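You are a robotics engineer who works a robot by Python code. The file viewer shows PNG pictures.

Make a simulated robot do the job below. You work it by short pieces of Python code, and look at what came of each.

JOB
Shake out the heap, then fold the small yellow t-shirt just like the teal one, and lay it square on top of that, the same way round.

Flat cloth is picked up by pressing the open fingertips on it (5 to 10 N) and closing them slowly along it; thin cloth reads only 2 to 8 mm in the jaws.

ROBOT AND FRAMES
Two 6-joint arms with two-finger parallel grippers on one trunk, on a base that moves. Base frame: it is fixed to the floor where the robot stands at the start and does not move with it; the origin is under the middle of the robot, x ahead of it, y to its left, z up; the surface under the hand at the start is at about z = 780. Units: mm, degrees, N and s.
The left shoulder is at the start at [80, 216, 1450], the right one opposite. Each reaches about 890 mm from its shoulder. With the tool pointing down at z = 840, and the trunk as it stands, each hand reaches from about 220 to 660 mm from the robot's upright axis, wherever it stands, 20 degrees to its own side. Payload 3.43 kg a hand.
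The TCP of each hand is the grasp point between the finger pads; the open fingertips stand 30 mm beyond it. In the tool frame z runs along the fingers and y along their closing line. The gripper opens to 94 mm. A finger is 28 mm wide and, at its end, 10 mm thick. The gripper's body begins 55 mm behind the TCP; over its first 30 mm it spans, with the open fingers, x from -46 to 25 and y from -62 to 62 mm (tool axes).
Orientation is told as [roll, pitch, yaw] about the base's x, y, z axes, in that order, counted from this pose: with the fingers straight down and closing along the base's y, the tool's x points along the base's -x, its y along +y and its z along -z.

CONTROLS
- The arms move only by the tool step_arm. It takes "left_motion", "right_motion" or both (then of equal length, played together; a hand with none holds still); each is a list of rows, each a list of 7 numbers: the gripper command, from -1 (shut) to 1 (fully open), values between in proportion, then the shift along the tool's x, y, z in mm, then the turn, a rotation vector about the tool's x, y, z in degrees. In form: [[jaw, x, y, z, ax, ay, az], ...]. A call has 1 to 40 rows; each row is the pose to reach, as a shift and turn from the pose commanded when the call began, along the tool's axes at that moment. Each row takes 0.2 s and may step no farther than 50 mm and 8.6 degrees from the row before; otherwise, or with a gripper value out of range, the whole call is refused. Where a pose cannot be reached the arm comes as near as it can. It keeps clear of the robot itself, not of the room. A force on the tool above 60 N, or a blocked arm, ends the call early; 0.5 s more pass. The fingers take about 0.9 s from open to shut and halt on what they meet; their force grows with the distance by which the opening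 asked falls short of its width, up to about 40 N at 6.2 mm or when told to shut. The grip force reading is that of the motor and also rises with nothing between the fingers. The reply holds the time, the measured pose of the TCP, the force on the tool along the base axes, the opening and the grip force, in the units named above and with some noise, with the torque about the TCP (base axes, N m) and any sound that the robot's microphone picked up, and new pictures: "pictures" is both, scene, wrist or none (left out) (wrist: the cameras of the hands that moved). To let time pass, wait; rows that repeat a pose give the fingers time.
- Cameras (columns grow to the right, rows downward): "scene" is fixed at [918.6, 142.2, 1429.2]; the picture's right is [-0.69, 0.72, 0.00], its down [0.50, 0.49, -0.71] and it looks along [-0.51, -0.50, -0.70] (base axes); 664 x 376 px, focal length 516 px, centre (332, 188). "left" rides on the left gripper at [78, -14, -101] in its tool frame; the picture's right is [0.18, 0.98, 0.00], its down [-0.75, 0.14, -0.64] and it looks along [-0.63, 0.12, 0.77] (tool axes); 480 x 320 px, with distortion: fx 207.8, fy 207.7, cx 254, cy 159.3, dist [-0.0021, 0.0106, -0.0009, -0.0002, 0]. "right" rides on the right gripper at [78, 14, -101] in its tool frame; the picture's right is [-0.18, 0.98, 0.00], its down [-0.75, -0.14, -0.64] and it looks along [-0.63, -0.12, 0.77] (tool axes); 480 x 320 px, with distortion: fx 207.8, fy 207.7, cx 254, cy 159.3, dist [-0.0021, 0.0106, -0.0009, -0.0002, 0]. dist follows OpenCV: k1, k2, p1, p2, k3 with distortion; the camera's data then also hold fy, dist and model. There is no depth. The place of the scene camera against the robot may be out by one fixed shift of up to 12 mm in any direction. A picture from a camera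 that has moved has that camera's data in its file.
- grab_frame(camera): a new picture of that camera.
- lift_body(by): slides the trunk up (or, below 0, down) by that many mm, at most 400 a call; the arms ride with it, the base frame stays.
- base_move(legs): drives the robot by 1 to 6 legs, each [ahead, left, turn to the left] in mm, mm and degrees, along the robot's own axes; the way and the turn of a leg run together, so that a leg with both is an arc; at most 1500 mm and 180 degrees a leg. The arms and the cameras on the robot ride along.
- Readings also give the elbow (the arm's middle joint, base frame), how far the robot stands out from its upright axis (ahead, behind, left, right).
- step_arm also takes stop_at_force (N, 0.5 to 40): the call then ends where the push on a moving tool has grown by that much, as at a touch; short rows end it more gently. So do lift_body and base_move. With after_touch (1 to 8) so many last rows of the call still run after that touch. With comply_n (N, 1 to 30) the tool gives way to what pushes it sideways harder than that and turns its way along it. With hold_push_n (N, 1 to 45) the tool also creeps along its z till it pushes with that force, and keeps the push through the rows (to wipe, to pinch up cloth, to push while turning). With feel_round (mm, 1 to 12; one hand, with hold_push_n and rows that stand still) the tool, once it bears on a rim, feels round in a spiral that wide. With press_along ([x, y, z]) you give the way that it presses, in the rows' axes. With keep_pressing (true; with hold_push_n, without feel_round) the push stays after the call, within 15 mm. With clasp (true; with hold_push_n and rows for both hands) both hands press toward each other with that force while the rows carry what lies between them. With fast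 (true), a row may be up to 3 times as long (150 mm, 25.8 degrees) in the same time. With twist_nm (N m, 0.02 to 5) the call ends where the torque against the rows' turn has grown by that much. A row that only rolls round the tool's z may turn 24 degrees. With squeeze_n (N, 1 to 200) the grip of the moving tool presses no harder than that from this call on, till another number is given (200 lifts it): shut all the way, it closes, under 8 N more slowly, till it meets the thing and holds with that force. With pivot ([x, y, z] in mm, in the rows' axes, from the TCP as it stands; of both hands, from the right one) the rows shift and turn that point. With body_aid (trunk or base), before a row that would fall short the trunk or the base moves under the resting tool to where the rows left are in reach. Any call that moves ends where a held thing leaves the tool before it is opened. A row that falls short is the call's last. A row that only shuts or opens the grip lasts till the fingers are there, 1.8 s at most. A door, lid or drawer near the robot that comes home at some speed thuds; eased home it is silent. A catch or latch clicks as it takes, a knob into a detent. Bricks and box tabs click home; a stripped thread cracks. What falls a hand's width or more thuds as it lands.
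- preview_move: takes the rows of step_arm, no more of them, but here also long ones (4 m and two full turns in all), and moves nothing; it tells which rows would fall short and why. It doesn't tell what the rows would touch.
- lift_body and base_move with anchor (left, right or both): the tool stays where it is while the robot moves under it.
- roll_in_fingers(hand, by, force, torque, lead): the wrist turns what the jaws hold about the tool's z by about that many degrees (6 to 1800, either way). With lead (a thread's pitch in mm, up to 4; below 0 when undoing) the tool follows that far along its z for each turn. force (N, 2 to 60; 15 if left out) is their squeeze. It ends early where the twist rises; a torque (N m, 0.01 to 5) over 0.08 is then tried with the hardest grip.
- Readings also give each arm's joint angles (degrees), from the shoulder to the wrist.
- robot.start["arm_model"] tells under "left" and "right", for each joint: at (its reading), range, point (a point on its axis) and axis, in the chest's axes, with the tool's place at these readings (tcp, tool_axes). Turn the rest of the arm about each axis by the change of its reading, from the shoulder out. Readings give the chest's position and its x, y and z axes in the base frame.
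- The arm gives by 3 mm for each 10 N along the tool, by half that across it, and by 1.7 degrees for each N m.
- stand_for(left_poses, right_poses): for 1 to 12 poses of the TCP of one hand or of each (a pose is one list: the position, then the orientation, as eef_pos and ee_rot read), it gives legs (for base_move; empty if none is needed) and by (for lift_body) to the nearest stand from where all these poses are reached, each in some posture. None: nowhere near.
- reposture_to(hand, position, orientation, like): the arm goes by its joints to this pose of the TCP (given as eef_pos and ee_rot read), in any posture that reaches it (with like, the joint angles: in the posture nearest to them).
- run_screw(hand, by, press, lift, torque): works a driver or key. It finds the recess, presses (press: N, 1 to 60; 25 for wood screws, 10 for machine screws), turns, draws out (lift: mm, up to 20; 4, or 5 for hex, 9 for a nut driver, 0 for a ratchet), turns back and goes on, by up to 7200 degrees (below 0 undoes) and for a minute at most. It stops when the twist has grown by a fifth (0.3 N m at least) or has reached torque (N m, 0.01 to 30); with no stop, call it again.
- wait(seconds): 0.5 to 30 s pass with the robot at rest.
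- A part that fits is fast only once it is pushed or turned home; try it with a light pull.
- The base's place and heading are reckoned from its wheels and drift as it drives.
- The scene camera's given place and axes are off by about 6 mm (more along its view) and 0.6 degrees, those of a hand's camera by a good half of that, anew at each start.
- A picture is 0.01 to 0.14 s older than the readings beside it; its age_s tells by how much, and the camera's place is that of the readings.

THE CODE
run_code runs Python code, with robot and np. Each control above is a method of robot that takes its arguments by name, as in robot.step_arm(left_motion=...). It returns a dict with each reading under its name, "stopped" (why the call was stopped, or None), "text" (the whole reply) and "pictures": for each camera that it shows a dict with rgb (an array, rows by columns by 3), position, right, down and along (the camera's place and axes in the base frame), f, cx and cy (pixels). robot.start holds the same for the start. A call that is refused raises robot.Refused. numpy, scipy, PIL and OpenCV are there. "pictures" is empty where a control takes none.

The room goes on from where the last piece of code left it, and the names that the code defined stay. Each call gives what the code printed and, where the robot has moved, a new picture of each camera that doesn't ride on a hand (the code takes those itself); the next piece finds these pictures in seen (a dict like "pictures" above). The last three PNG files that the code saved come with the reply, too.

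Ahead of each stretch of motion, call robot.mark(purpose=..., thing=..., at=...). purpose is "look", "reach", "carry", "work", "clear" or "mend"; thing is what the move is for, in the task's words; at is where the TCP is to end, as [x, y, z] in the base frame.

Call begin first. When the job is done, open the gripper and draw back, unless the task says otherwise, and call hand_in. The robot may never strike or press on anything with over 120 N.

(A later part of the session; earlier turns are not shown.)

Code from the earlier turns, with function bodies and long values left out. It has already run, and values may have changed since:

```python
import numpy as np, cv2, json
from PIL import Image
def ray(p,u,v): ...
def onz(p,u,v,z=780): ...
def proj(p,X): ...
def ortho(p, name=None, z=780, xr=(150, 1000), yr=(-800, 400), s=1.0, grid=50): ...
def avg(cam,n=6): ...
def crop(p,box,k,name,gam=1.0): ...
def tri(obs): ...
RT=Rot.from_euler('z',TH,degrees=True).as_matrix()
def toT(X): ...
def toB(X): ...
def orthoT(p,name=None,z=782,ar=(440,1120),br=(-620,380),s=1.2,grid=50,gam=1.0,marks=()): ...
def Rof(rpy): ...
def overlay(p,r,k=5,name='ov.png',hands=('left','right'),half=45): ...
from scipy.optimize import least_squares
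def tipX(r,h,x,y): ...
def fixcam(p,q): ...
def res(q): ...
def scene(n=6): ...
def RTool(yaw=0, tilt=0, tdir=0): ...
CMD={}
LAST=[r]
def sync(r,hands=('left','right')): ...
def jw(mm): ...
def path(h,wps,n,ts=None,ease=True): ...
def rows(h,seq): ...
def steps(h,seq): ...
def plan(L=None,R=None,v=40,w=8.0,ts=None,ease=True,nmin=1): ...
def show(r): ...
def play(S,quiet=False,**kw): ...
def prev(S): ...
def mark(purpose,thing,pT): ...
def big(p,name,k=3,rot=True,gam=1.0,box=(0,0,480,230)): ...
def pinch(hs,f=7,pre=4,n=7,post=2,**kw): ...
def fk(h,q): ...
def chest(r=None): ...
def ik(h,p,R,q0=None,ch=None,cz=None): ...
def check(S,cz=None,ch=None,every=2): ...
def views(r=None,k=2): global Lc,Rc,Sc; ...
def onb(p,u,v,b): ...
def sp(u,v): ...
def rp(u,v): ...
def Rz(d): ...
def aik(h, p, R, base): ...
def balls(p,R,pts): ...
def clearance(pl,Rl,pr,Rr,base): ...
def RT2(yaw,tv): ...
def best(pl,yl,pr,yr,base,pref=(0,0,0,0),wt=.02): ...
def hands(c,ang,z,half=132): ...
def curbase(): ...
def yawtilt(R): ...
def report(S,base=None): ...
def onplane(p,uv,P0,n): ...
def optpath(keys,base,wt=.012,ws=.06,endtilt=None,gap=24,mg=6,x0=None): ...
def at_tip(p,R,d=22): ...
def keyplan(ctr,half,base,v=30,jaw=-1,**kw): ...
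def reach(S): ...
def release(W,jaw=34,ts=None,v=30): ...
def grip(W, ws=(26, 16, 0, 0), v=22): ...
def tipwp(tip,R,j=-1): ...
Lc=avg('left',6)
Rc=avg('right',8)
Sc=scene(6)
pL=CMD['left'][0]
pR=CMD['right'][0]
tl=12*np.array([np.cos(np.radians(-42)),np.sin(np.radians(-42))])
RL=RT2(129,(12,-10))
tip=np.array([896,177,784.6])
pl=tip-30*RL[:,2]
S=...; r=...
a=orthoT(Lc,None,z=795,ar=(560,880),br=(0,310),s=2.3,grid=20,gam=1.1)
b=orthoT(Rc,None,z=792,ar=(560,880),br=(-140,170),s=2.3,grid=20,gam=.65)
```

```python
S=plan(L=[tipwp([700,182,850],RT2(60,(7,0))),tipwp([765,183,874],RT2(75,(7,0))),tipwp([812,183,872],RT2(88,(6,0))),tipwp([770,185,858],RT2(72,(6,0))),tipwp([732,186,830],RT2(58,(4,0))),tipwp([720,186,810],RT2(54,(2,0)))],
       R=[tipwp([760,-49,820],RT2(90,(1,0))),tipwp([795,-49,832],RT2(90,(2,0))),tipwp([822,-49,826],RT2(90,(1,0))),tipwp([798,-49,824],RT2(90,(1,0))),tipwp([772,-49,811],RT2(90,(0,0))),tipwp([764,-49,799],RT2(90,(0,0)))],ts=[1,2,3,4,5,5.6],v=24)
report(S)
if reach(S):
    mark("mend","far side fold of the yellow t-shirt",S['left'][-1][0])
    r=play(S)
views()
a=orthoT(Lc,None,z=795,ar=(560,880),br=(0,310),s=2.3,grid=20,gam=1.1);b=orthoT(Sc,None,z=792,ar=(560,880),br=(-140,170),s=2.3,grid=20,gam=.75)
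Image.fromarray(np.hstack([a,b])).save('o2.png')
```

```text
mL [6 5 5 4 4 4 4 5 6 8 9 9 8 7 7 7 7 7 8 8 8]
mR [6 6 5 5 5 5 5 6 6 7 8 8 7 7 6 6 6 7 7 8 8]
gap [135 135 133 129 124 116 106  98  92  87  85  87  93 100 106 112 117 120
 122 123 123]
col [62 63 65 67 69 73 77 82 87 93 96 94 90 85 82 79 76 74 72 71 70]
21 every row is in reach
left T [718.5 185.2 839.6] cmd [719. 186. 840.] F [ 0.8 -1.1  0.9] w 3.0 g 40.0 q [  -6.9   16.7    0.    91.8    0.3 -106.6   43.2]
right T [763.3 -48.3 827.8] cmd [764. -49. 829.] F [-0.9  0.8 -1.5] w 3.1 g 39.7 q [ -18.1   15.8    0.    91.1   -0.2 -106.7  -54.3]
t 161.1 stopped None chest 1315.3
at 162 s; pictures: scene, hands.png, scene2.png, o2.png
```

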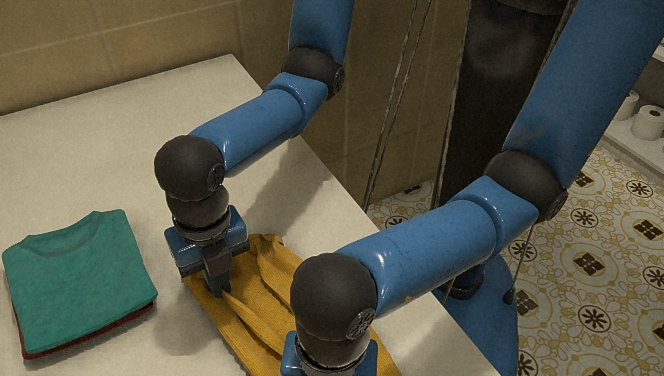

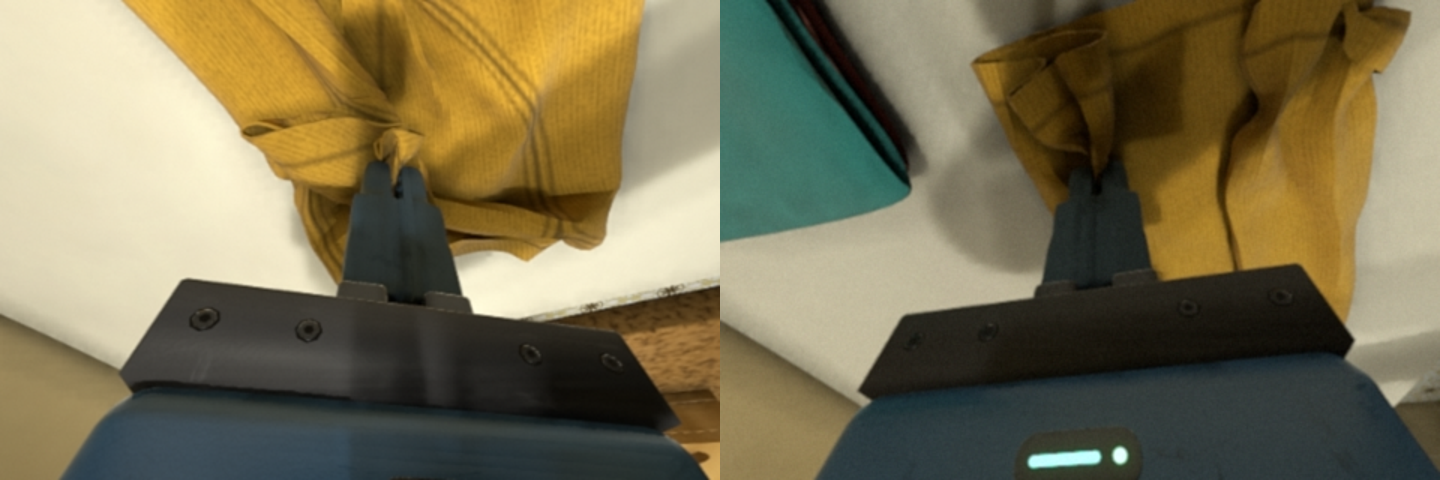

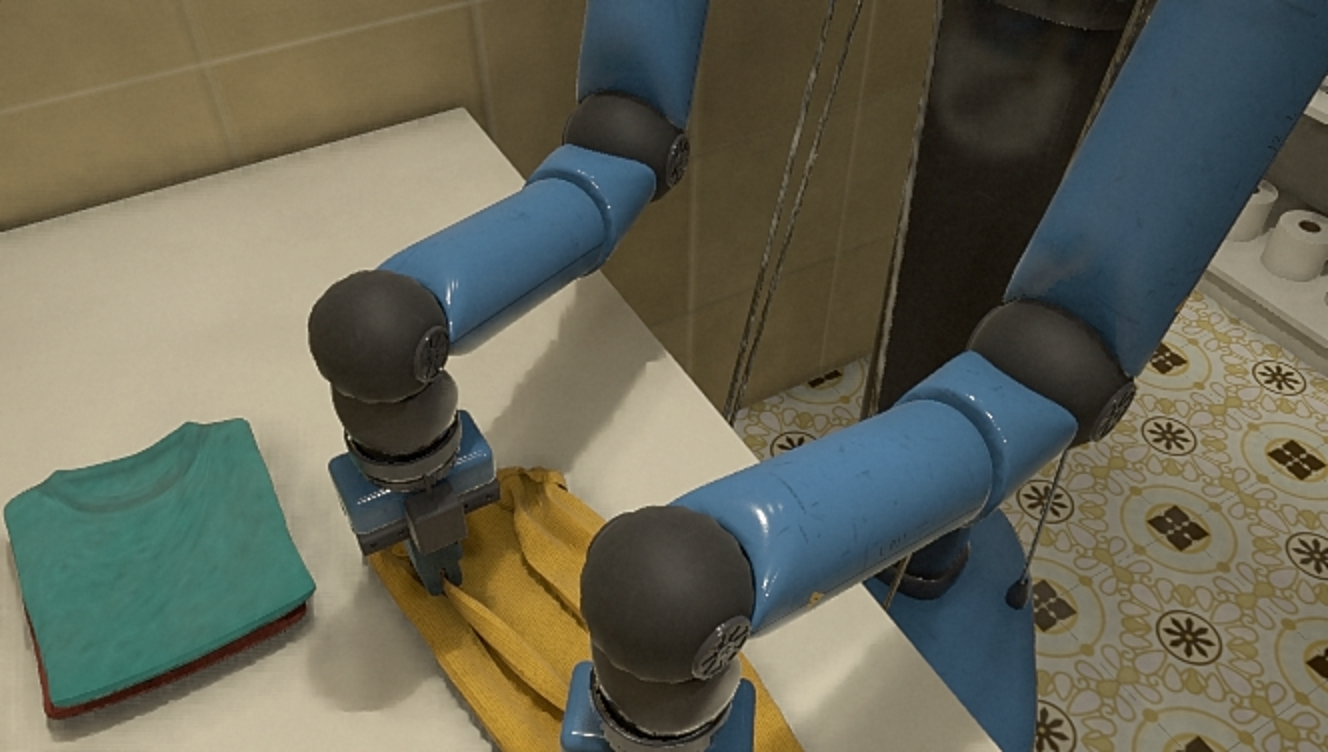

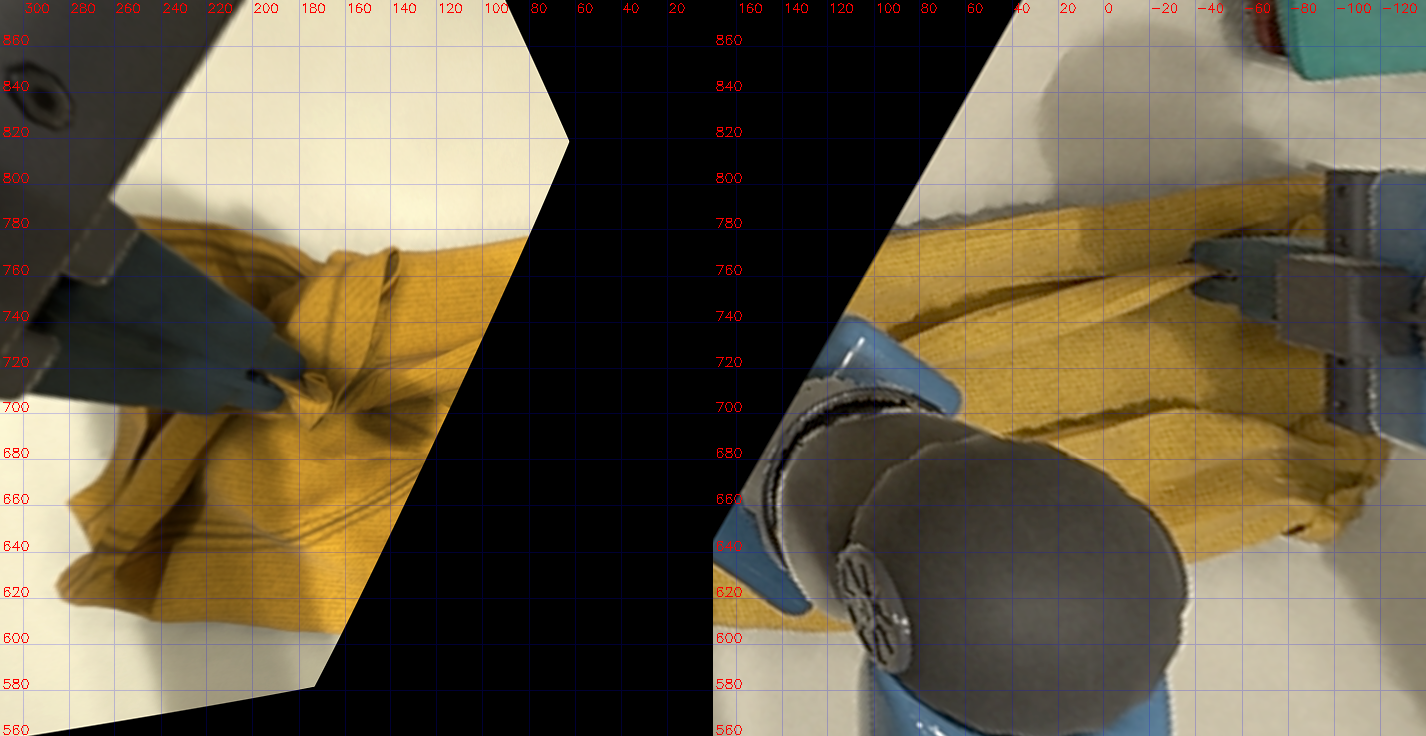

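```python
pL=CMD['left'][0];pR=CMD['right'][0]
S=release({'left':[(pL+[-3,2,42],None,None),([665,235,915],RT2(25,(14,0)),jw(36)),([612,268,905],RT2(0,(20,0)),jw(44))],
           'right':[(pR+[-3,-2,42],None,None),([790,70,925],RT2(135,(10,8)),jw(36)),([780,205,915],RT2(178,(18,8)),jw(44))]},jaw=22,ts=[.2,.6,1],v=38)
report(S)
if reach(S):
    mark("reach","shoulder corners of the yellow t-shirt",[628,255,815])
    r=play(S);views()
    a=orthoT(Lc,None,z=798,ar=(560,860),br=(20,320),s=2.4,grid=20,gam=1.1);b=orthoT(Rc,None,z=798,ar=(560,860),br=(20,320),s=2.4,grid=20,gam=.65)
    Image.fromarray(np.hstack([a,b])).save('o2.png')
```

```text
mL [8 7 5 4 2 1 1 1 1 2 3 4 4 5 6 7 7 8 9]
mR [ 8  7  5  3  2  1  1  2  4  6  9 12 14 16 19 21 23 26 27]
gap [123 123 124 125 126 129 128 120 111 105 101  97  93  90  89  89  90  90
  87]
col [70 70 70 71 72 72 72 73 75 77 77 76 75 73 70 67 64 62 60]
19 every row is in reach
left T [611.7 267.6 904.7] cmd [612. 268. 905.] F [0.5 0.1 0.1] w 43.9 g 0.1 q [  13.5   -0.1    0.   123.7   10.3 -106.1  -26.8]
right T [778.  205.3 913.5] cmd [780. 205. 915.] F [ 0.7  0.3 -1.6] w 43.0 g 0.0 q [ -39.4   40.7    0.    63.5  -11.   -87.5 -121.9]
t 166.8 stopped None chest 1315.3
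at 167 s; pictures: scene, hands.png, scene2.png, o2.png
```

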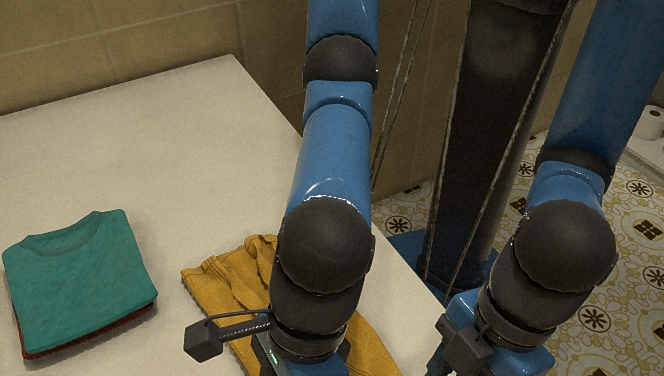

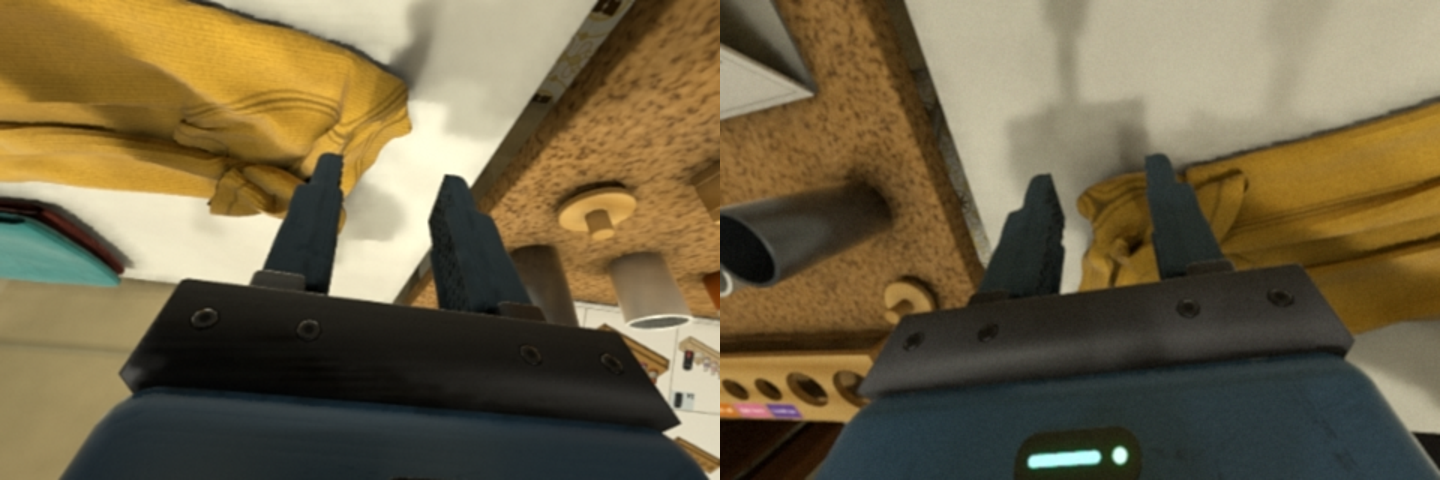

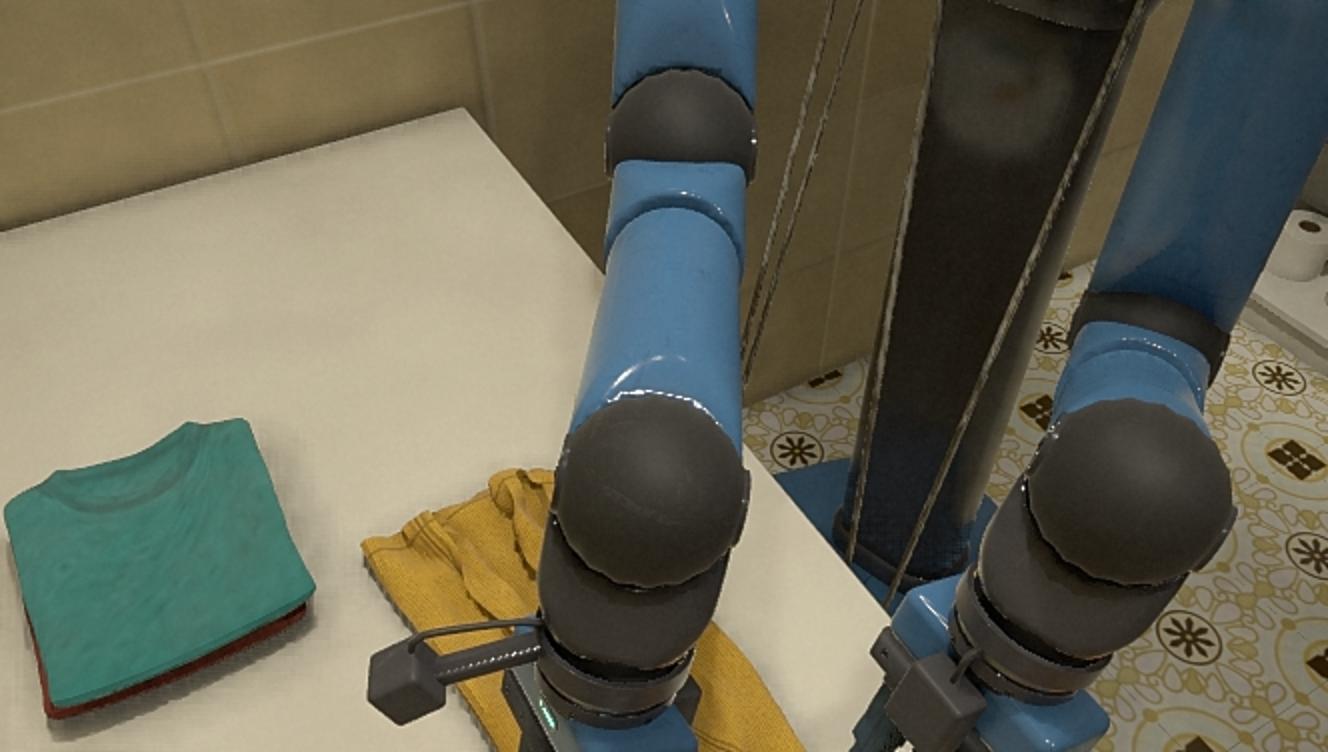

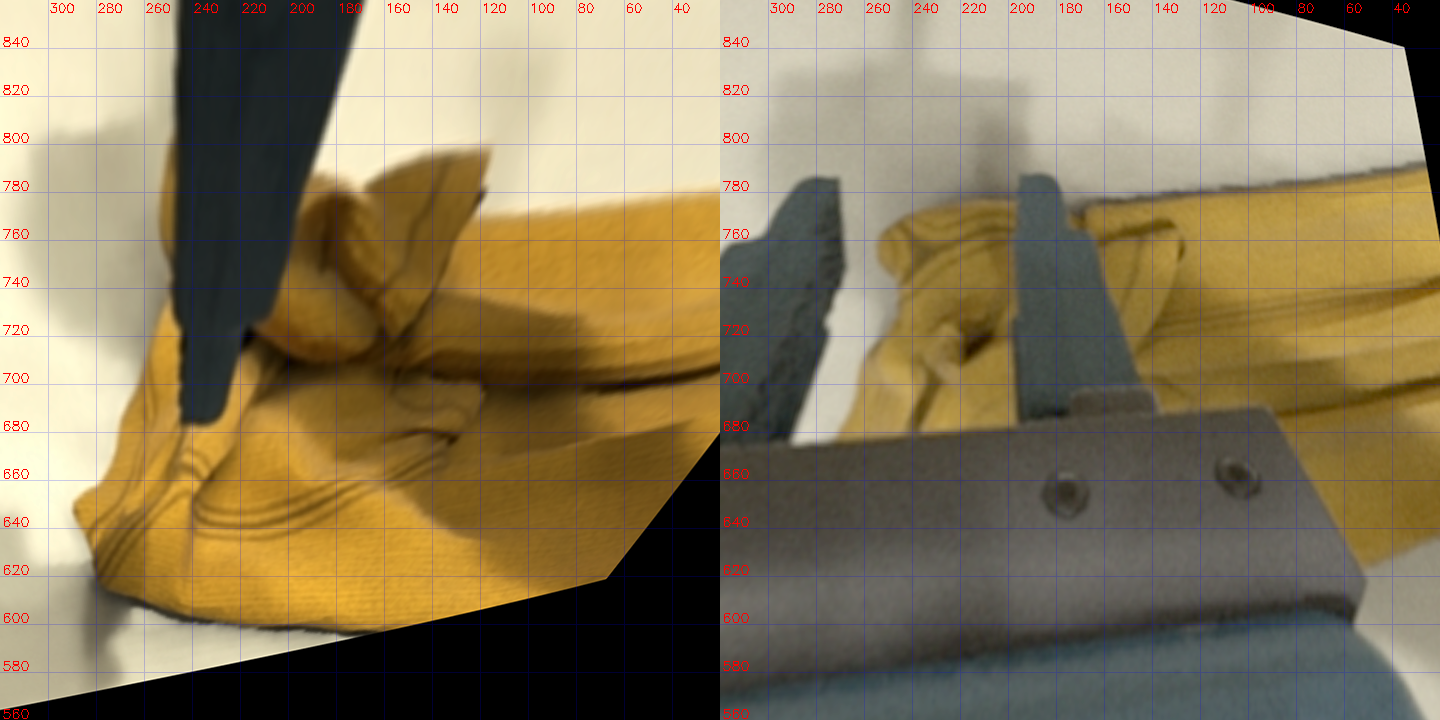

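```python
Lc=avg('left',10);Rc=avg('right',10)
crop(Lc,(110,20,290,170),6,'l.png',1.0);crop(Rc,(225,90,375,200),7,'r.png',.6)
print(toT(Lc['position']),toT(Rc['position']))
B0=curbase()
def tipbest(tl,yl,tr,yr,base,pref=(25,0,25,0),wt=.02,gap=18):
    pref=np.array(pref,float)
    def f(x):
        Rl=RT2(yl,x[:2]);Rr=RT2(yr,x[2:]);pl=np.array(tl)-30*Rl[:,2];pr=np.array(tr)-30*Rr[:,2]
        ml,mr,g,col=clearance(pl,Rl,pr,Rr,base)
        wall=(pr+Rr@[82,0,-108])[0]+26
        return np.concatenate([[max(0,5-ml),max(0,5-mr),.4*max(0,gap-g),.4*max(0,10-col),.4*max(0,wall-1070)],wt*(x-pref)])
    b=None
    for x0 in (pref,np.array([25,-20,25,20.])):
        s=least_squares(f,x0+.01,bounds=(-62,62),max_nfev=30,diff_step=1e-2,x_scale=10)
        if b is None or s.cost<b.cost:b=s
    x=b.x;Rl=RT2(yl,x[:2]);Rr=RT2(yr,x[2:])
    return x,np.array(clearance(np.array(tl)-30*Rl[:,2],Rl,np.array(tr)-30*Rr[:,2],Rr,base))
poses=[([632,262,784],[757,240,784]),([700,190,930],[828,175,930]),([780,100,1080],[910,95,1080]),([850,10,1215],[982,10,1215]),([872,-255,1225],[1004,-255,1225]),([872,-170,1110],[1004,-170,1110]),([872,-85,1000],[1004,-85,1000]),([872,-170,940],[1004,-170,940]),([872,-255,835],[1004,-255,835])]
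for base in (B0,(B0[0],B0[1],B0[2],1260),(B0[0],B0[1],5,1315)):
    print(np.array(base))
    for tl,tr in poses: print('  ',tl,*tipbest(tl,0,tr,180,base))
```

```text
[505.1 253.4 973.7] [ 819.   173.1 1031.4]
[ 257.2 -129.9   17.7 1315.3]
   [632, 262, 784] [25.   0.  26.5  2.5] [31.6  5.  18.  38.8]
   [700, 190, 930] [25.  -0.1 24.9  0.1] [ 7.9 21.2 18.  69.9]
   [780, 100, 1080] [40.9 -9.3 23.5  2.9] [ 5.   5.1 18.8 97.4]
   [850, 10, 1215] [ 46.9 -21.4  36.4  15.7] [  5.    5.6  20.6 131.5]
   [872, -255, 1225] [ 25.9 -13.5  39.9  30.7] [ 5.1  5.  19.6 76.8]
   [872, -170, 1110] [ 23.7 -20.7  27.2  21.3] [ 8.9  5.  17.9 89.1]
   [872, -85, 1000] [ 25.  -15.6  25.   15.6] [16.7 18.7 18.  83.5]
   [872, -170, 940] [ 24.7 -17.5  24.9  17.6] [29.7 24.  18.  59.8]
   [872, -255, 835] [ 25.2 -15.7  22.6  15.6] [28.8 34.9 17.9 42.1]
[ 257.2 -129.9   17.7 1260. ]
   [632, 262, 784] [25.  0. 25.  0.] [21.6 18.8 20.2 45.3]
   [700, 190, 930] [29.6 11.  21.6  2.5] [ 5.3 13.3 18.  66.3]
   [780, 100, 1080] [ 46.7 -18.1  31.1   7.4] [  4.9   5.   23.7 117.8]
   [850, 10, 1215] [ 50.6 -26.6  39.5  22.1] [  5.    5.3  41.2 148.8]
   [872, -255, 1225] [ 30.6 -18.5  45.2  31.3] [ 5.   4.9 30.7 81.7]
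   [872, -170, 1110] [ 28.4 -18.8  33.9  23.9] [ 5.4  5.  18.  90.8]
   [872, -85, 1000] [ 25.  -16.8  25.   16.9] [10.  12.1 18.  94.8]
   [872, -170, 940] [ 25.  -18.9  25.   18.9] [22.7 16.7 18.  66.7]
   [872, -255, 835] [ 25.  -19.7  25.   19.7] [40.4 28.9 18.  44.3]
[ 257.2 -129.9    5.  1315. ]
   [632, 262, 784] [24.9 -0.9 33.8 15.7] [29.5  5.  18.  10.8]
   [700, 190, 930] [25.  -0.  24.9  0. ] [ 5.9 22.9 18.  58.5]
   [780, 100, 1080] [ 43.9 -13.2  25.    0. ] [  5.   14.6  30.  104. ]
   [850, 10, 1215] [ 53.5 -21.1  24.3   0.2] [  5.    8.1  18.  144.4]
   [872, -255, 1225] [ 35.1 -24.2  36.2  23.2] [  5.    5.1  18.  103.1]
   [872, -170, 1110] [ 30.9 -19.   16.6  18.4] [  6.2   5.4  18.  100.1]
   [872, -85, 1000] [30.6 -9.5 16.5  9.5] [14.1 20.4 18.  85.9]
   [872, -170, 940] [ 31.8 -11.6  16.4  11.6] [27.9 23.5 17.9 61.5]
   [872, -255, 835] [ 25.  -13.7  25.   13.7] [44.1 42.5 18.  56.9]
at 167 s; pictures: l.png, r.png
```

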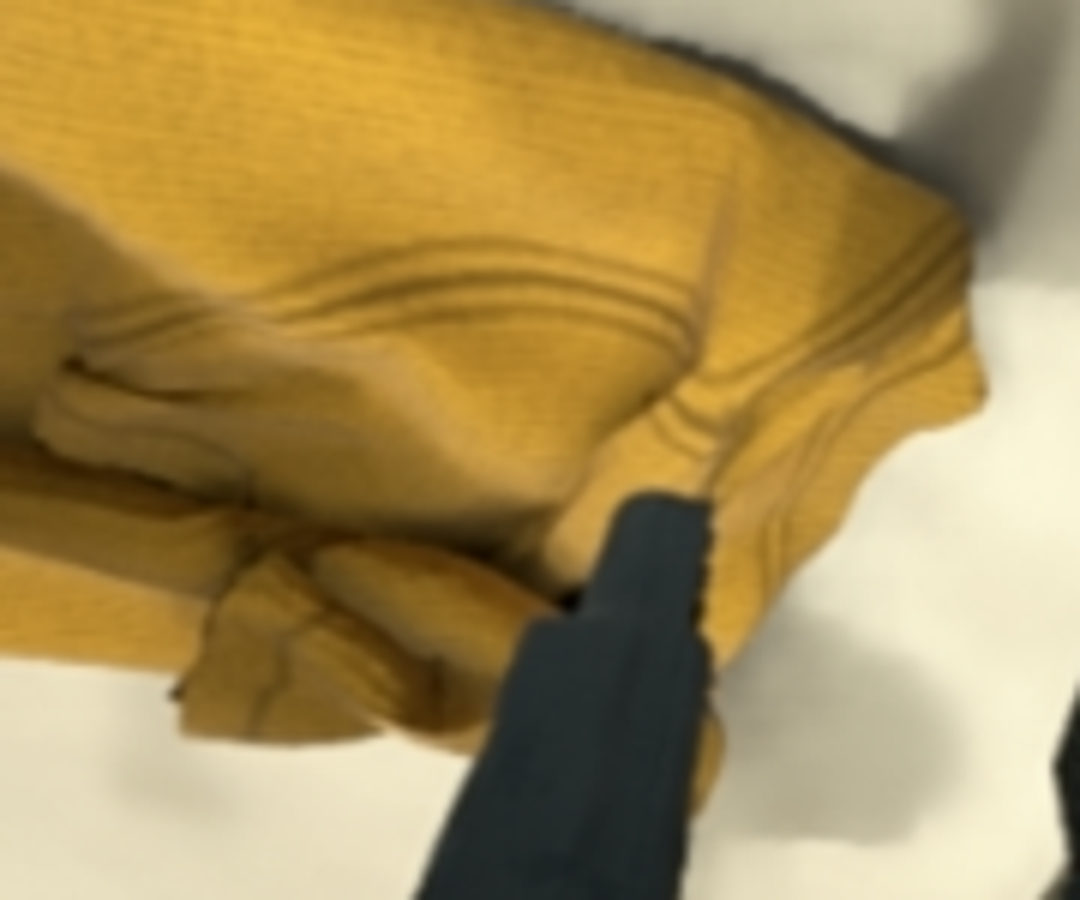

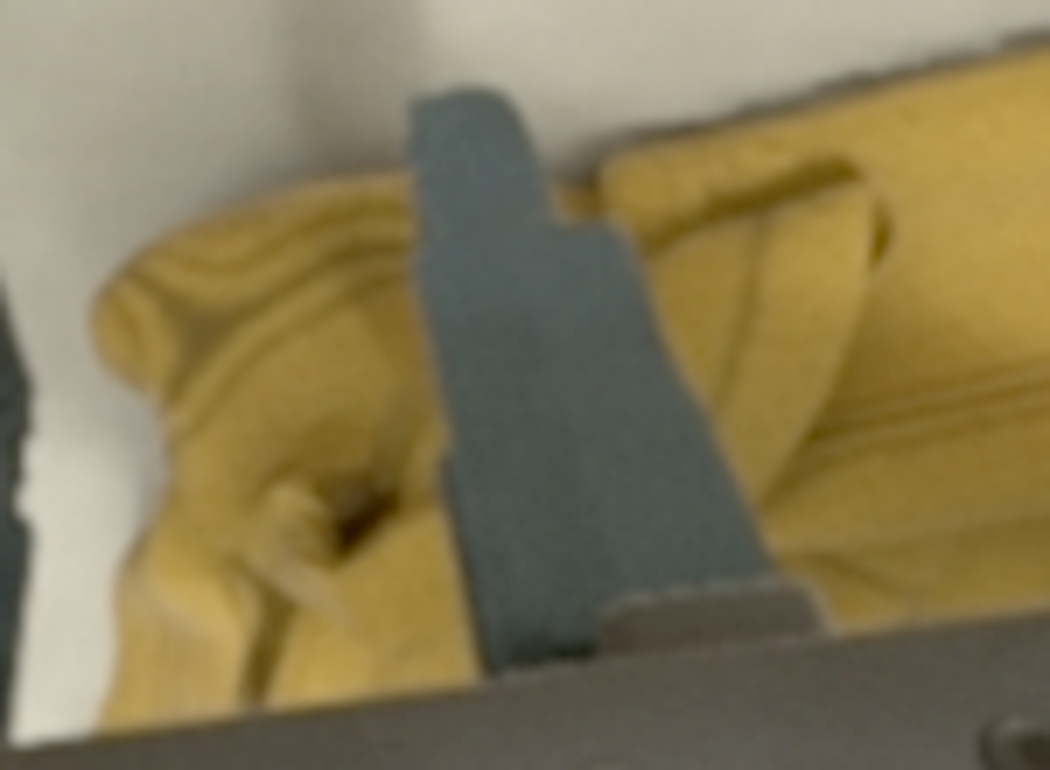

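```python
RL=RT2(3,(22,0));RR=RT2(181,(27,1.5))
tl=np.array([631,269,781.3+14*np.sin(np.radians(22))]);tr=np.array([758,242,781.8+14*np.sin(np.radians(27))])
S=grip({'left':[(tl+[-4,0,45]-30*RL[:,2],RL,jw(43)),(tl-30*RL[:,2],RL,jw(43))],'right':[(tr+[0,-3,48]-30*RR[:,2],RR,jw(42)),(tr-30*RR[:,2],RR,jw(42))]},v=20)
report(S)
n0=len(S['left'])-4
if reach(S):
    r=play({h:S[h][:n0] for h in S})
    print('tips',[toT(r[h+'_eef_pos'])+30*CMD[h][1][:,2] for h in S])
```

```text
mL [11 13 16 19 22 24 26 28 28 28 28 28 28]
mR [29 30 32 26 20 15  8  1  1  1  1  1  1]
gap [75 60 44 30 20 18 15 14 14 14 14 14 14]
col [58 55 52 49 48 47 46 46 46 46 46 46 46]
13 every row is in reach
left T [618.5 268.3 814.8] cmd [619.8 269.  814.4] F [-1.5  0.3  1.3] w 43.9 g 0.1 q [ 13.7  -4.5   0.  110.8  11.2 -87.5 -27.1]
right T [743.7 241.9 817.8] cmd [744.4 241.2 814.9] F [-2.1 -2.9  9.5] w 43.2 g 0.9 q [ -47.7   52.     0.    22.2  -27.2  -63.7 -105.7]
t 169.0 stopped None chest 1315.4
tips [array([629.7, 268.3, 787. ]), array([757.3, 242.7, 791.1])]
at 169 s; pictures: scene
```

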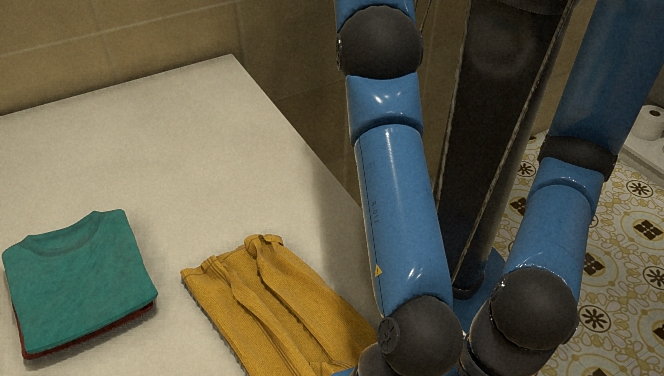

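```python
C={h:[(p+([0,0,-1.6] if h=='left' else [0,0,0]),R,j) for p,R,j in S[h][n0:]] for h in S}
r=play(C)
Lc=avg('left',4);Rc=avg('right',4)
crop(Lc,(130,20,360,200),4,'l.png',1.0);crop(Rc,(160,20,390,200),4,'r.png',.6)
```

```text
left T [618.7 268.  815. ] cmd [619.8 269.  812.8] F [-0.2 -1.7  3.1] w 3.4 g 39.7 q [ 13.8  -4.6   0.  110.9  11.3 -87.4 -27.3]
right T [743.1 242.1 817.4] cmd [744.4 241.2 814.9] F [-0.7 -1.5  5.3] w 4.2 g 40.4 q [ -47.7   51.7    0.    22.8  -27.1  -63.8 -105.7]
t 171.3 stopped None chest 1315.3
at 171 s; pictures: scene, l.png, r.png
```

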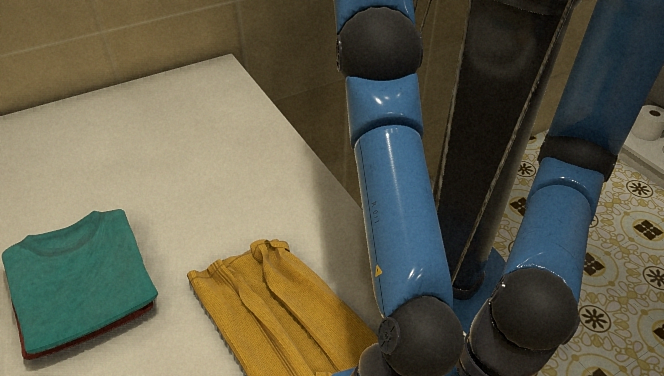

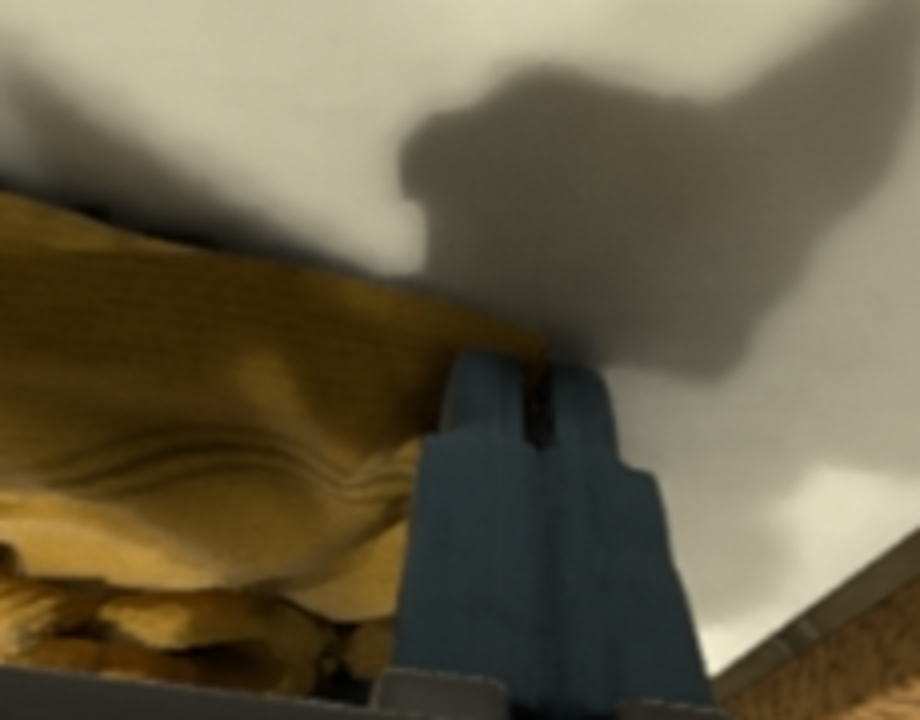

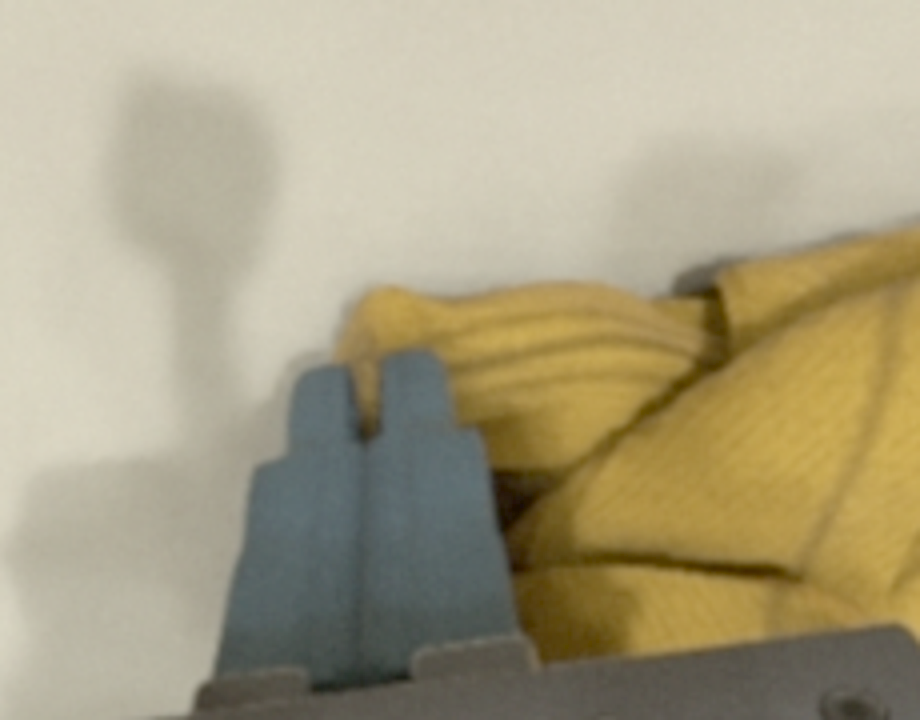

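```python
def tipplan(keys,base,ts=None,v=32,mg=5,gap=16,pref=(25,0,25,0),wt=.012,ws=.05,yaws=(0,180)):
    x0=np.concatenate([yawtilt(CMD['left'][1])[1],yawtilt(CMD['right'][1])[1]]);pref=np.array(pref,float)
    init=np.array([tipbest(k[0],yaws[0],k[1],yaws[1],base)[0] for k in keys])
    def poses(k,x):
        Rl=RT2(yaws[0],x[:2]);Rr=RT2(yaws[1],x[2:]);return np.array(k[0])-30*Rl[:,2],Rl,np.array(k[1])-30*Rr[:,2],Rr
    def f(X):
        o=[];prev=x0
        for k,x in zip(keys,X.reshape(-1,4)):
            pl,Rl,pr,Rr=poses(k,x);ml,mr,g,col=clearance(pl,Rl,pr,Rr,base);wall=(pr+Rr@[82,0,-108])[0]+26
            o+=[max(0,mg-ml),max(0,mg-mr),.4*max(0,gap-g),.4*max(0,5-col),.4*max(0,wall-1068)]+list(wt*(x-pref))+list(ws*(x-prev));prev=x
        return np.array(o)
    X=least_squares(f,init.ravel()+.01,bounds=(-62,62),max_nfev=30,diff_step=1e-2,x_scale=10).x.reshape(-1,4);print(X)
    Q=[poses(k,x) for k,x in zip(keys,X)]
    S=plan(L=[(q[0],q[1],-1) for q in Q],R=[(q[2],q[3],-1) for q in Q],ts=ts if ts is not None else np.arange(1,len(keys)+1),v=v,w=8.4)
    print('tip gap',np.round([np.linalg.norm(l[0]+28*l[1][:,2]-r_[0]-28*r_[1][:,2]) for l,r_ in zip(S['left'],S['right'])]).astype(int))
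    print('wall',max((p+R@[82,0,-108])[0]+26 for p,R,_ in S['right']))
    return S
def pair(a,b,z,dz=-20,db=0,half=70): return ([a-half,b,z],[a+half,b+db,z+dz])
keys=[pair(705,250,860,-8,-18,67),pair(750,195,970,-16,-6),pair(820,125,1085),pair(890,50,1185),pair(930,-55,1222),pair(938,-165,1218),pair(938,-262,1205)]
S=tipplan(keys,B0,ts=np.cumsum([.9,1.1,1.2,1.2,1.1,1.1,1.3]),v=30)
report(S);check(S,every=4)
ok=reach(S)
```

```text
[[ 25.3   0.6  24.9   0.4]
 [ 30.2   1.   22.7   0.7]
 [ 43.8 -10.2  23.5   2.8]
 [ 48.  -20.1  29.2  12.8]
 [ 43.5 -23.   30.6  25.8]
 [ 35.1 -21.7  37.   24.5]
 [ 26.7 -19.5  37.7  25.9]]
tip gap [130 130 131 132 133 134 136 137 138 139 140 141 142 142 142 142 142 142
 142 142 142 142 142 142 143 143 143 142 141 141 141 141 141 141 141 141
 141 141 141 141 141 141]
wall 1028.666061982046
mL [27 26 25 23 22 20 18 16 14 12  9  7  5  4  4  4  4  5  4  3  3  4  5  4
  4  4  5  5  5  5  5  5  5  5  6  6  6  7  7  8  8  8]
mR [ 3  7 10 14 17 20 23 27 28 25 22 19 17 15 13 11  9  7  6  6  5  5  5  5
  5  5  5  5  5  5  5  5  5  5  5  5  5  5  5  5  5  5]
gap [16 17 18 19 21 23 26 29 32 34 31 26 23 23 23 23 22 22 21 21 23 25 29 33
 38 43 48 50 46 40 35 30 26 24 23 22 20 20 19 18 17 17]
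col [ 46  46  46  46  46  47  48  50  53  56  61  66  70  76  81  87  93  98
 106 115 121 126 128 129 128 126 123 118 113 108 103  98  95  92  89  86
  83  81  80  78  77  76]
left err [0 0 0 0 0 0 0 0 0 0 0 0] 
  min [ -47.5   -4.5    0.    76.5    3.6 -111.7  -27.3] max [ 13.8  63.1   0.  134.8  20.9 -87.9  31.9]
right err [0 0 0 0 0 0 0 0 0 0 0 0] 
  min [ -47.4   45.9    0.    24.5  -26.1 -110.2 -165.1] max [  23.2   55.3    0.   104.8   29.3  -64.9 -106.9]
arm gap [106 115 122 122 130 130 142 147 130 124 122 121]
42 every row is in reach
at 171 s; pictures: scene
```

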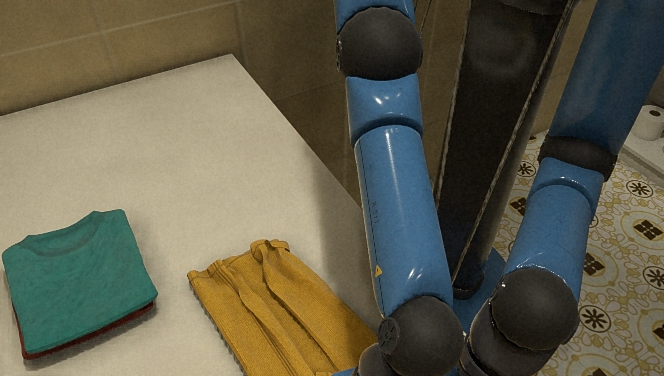

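```python
S=tipplan(keys,B0,ts=np.cumsum([.9,1.1,1.2,1.2,1.1,1.1,1.3]),v=33)
if reach(S):
    mark("carry","yellow t-shirt",S['left'][-1][0])
    r=play(S);views()
```

```text
[[ 25.3   0.6  24.9   0.4]
 [ 30.2   1.   22.7   0.7]
 [ 43.8 -10.2  23.5   2.8]
 [ 48.  -20.1  29.2  12.8]
 [ 43.5 -23.   30.6  25.8]
 [ 35.1 -21.7  37.   24.5]
 [ 26.7 -19.5  37.7  25.9]]
tip gap [130 130 131 132 134 135 137 138 139 140 141 142 142 142 142 142 142 142
 142 142 142 142 143 143 142 141 141 141 141 141 141 141 141 141 141 141
 141 141]
wall 1028.7879039592763
38 every row is in reach
left T [ 855.  -252.5 1229.7] cmd [ 854.8 -252.4 1230.2] F [-0.  -1.4 -1.7] w 3.3 g 40.4 q [ -47.7   62.9    0.    76.8    3.7 -106.6   31.9]
right T [ 988.5 -273.4 1205.8] cmd [ 990.3 -274.2 1205.9] F [-1.6 -0.8 -0.9] w 4.0 g 39.6 q [  23.3   45.6    0.   105.7   29.2 -110.2 -165.2]
t 179.5 stopped None chest 1315.3
at 180 s; pictures: scene, hands.png, scene2.png
```

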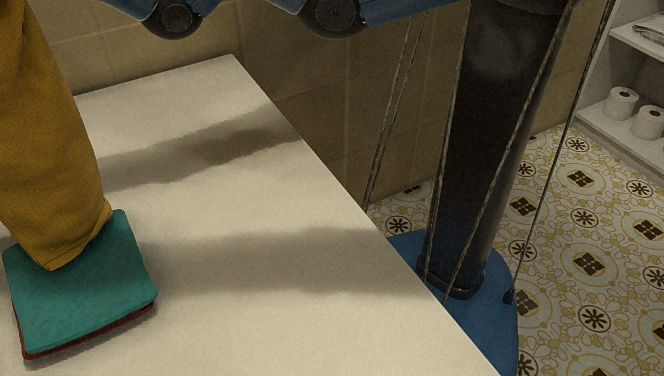

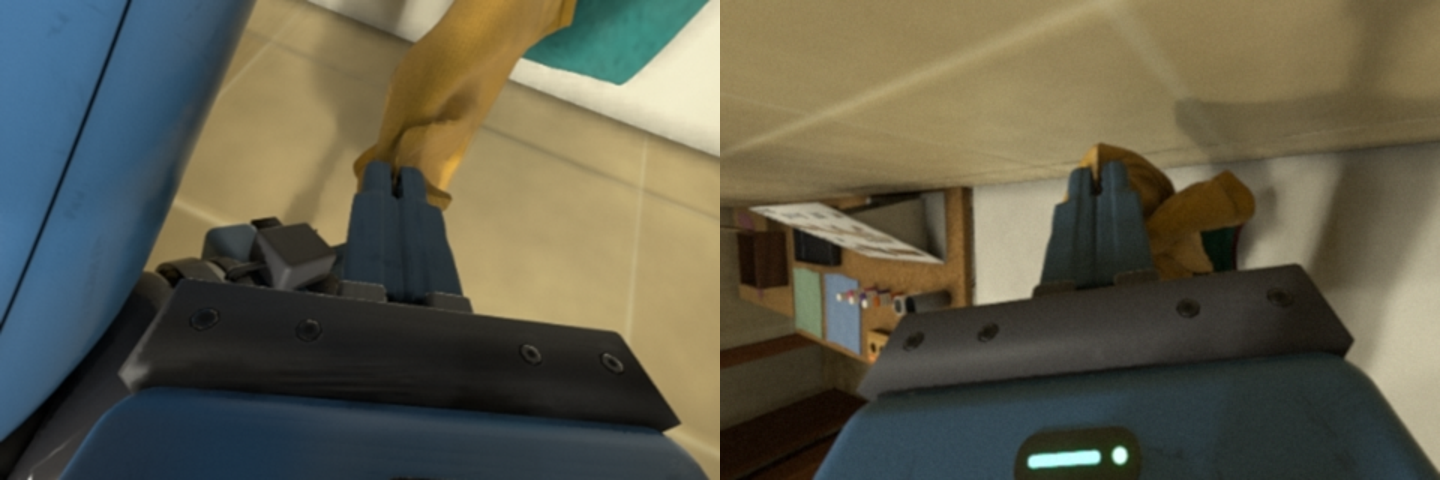

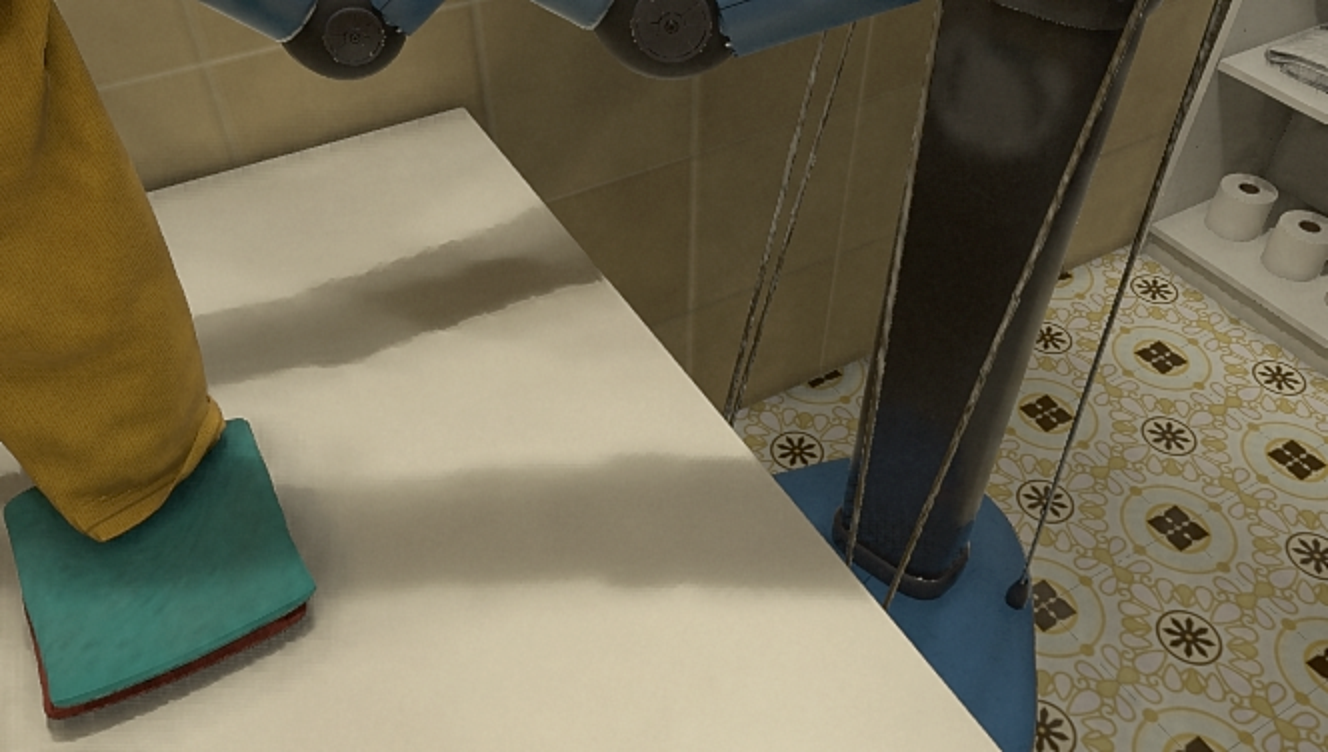

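```python
Sc=scene(10);Lc=avg('left',8);Rc=avg('right',8)
crop(Sc,(0,110,170,300),6,'s.png',.65);crop(Lc,(220,0,480,160),4,'l.png',.9);crop(Rc,(220,80,380,200),7,'r.png',.55)
for nm,uv in [('hem far',(52,270)),('hem near',(112,212)),('near side',(93,150)),('near side2',(60,70)),('far side',(0,222))]:
    print(nm,onz(Sc,*uv,812)@RT,[onb(Sc,*uv,b) for b in(-230,-262)])
print(toT(Lc['position']),toT(Rc['position']))
```

```text
hem far [ 967.4 -187.9  812. ] [array([ 976.7, -230. ,  768.6]), array([ 983.8, -262. ,  735.6])]
hem near [ 864.5 -261.7  812. ] [array([ 863.2, -230. ,  841.1]), array([ 864.5, -262. ,  811.7])]
near side [ 858.8 -436.3  812. ] [array([ 853.3, -230. ,  962.2]), array([ 854.1, -262. ,  938.9])]
near side2 [ 865.  -752.6  812. ] [array([ 852. , -230. , 1088.9]), array([ 852.8, -262. , 1071.9])]
far side [1024.2 -328.2  812. ] [array([ 999.1, -230. ,  894. ]), array([1007.3, -262. ,  867.3])]
[ 740.6 -238.5 1284.8] [ 991.3 -337.3 1317.9]
at 180 s; pictures: s.png, l.png, r.png
```

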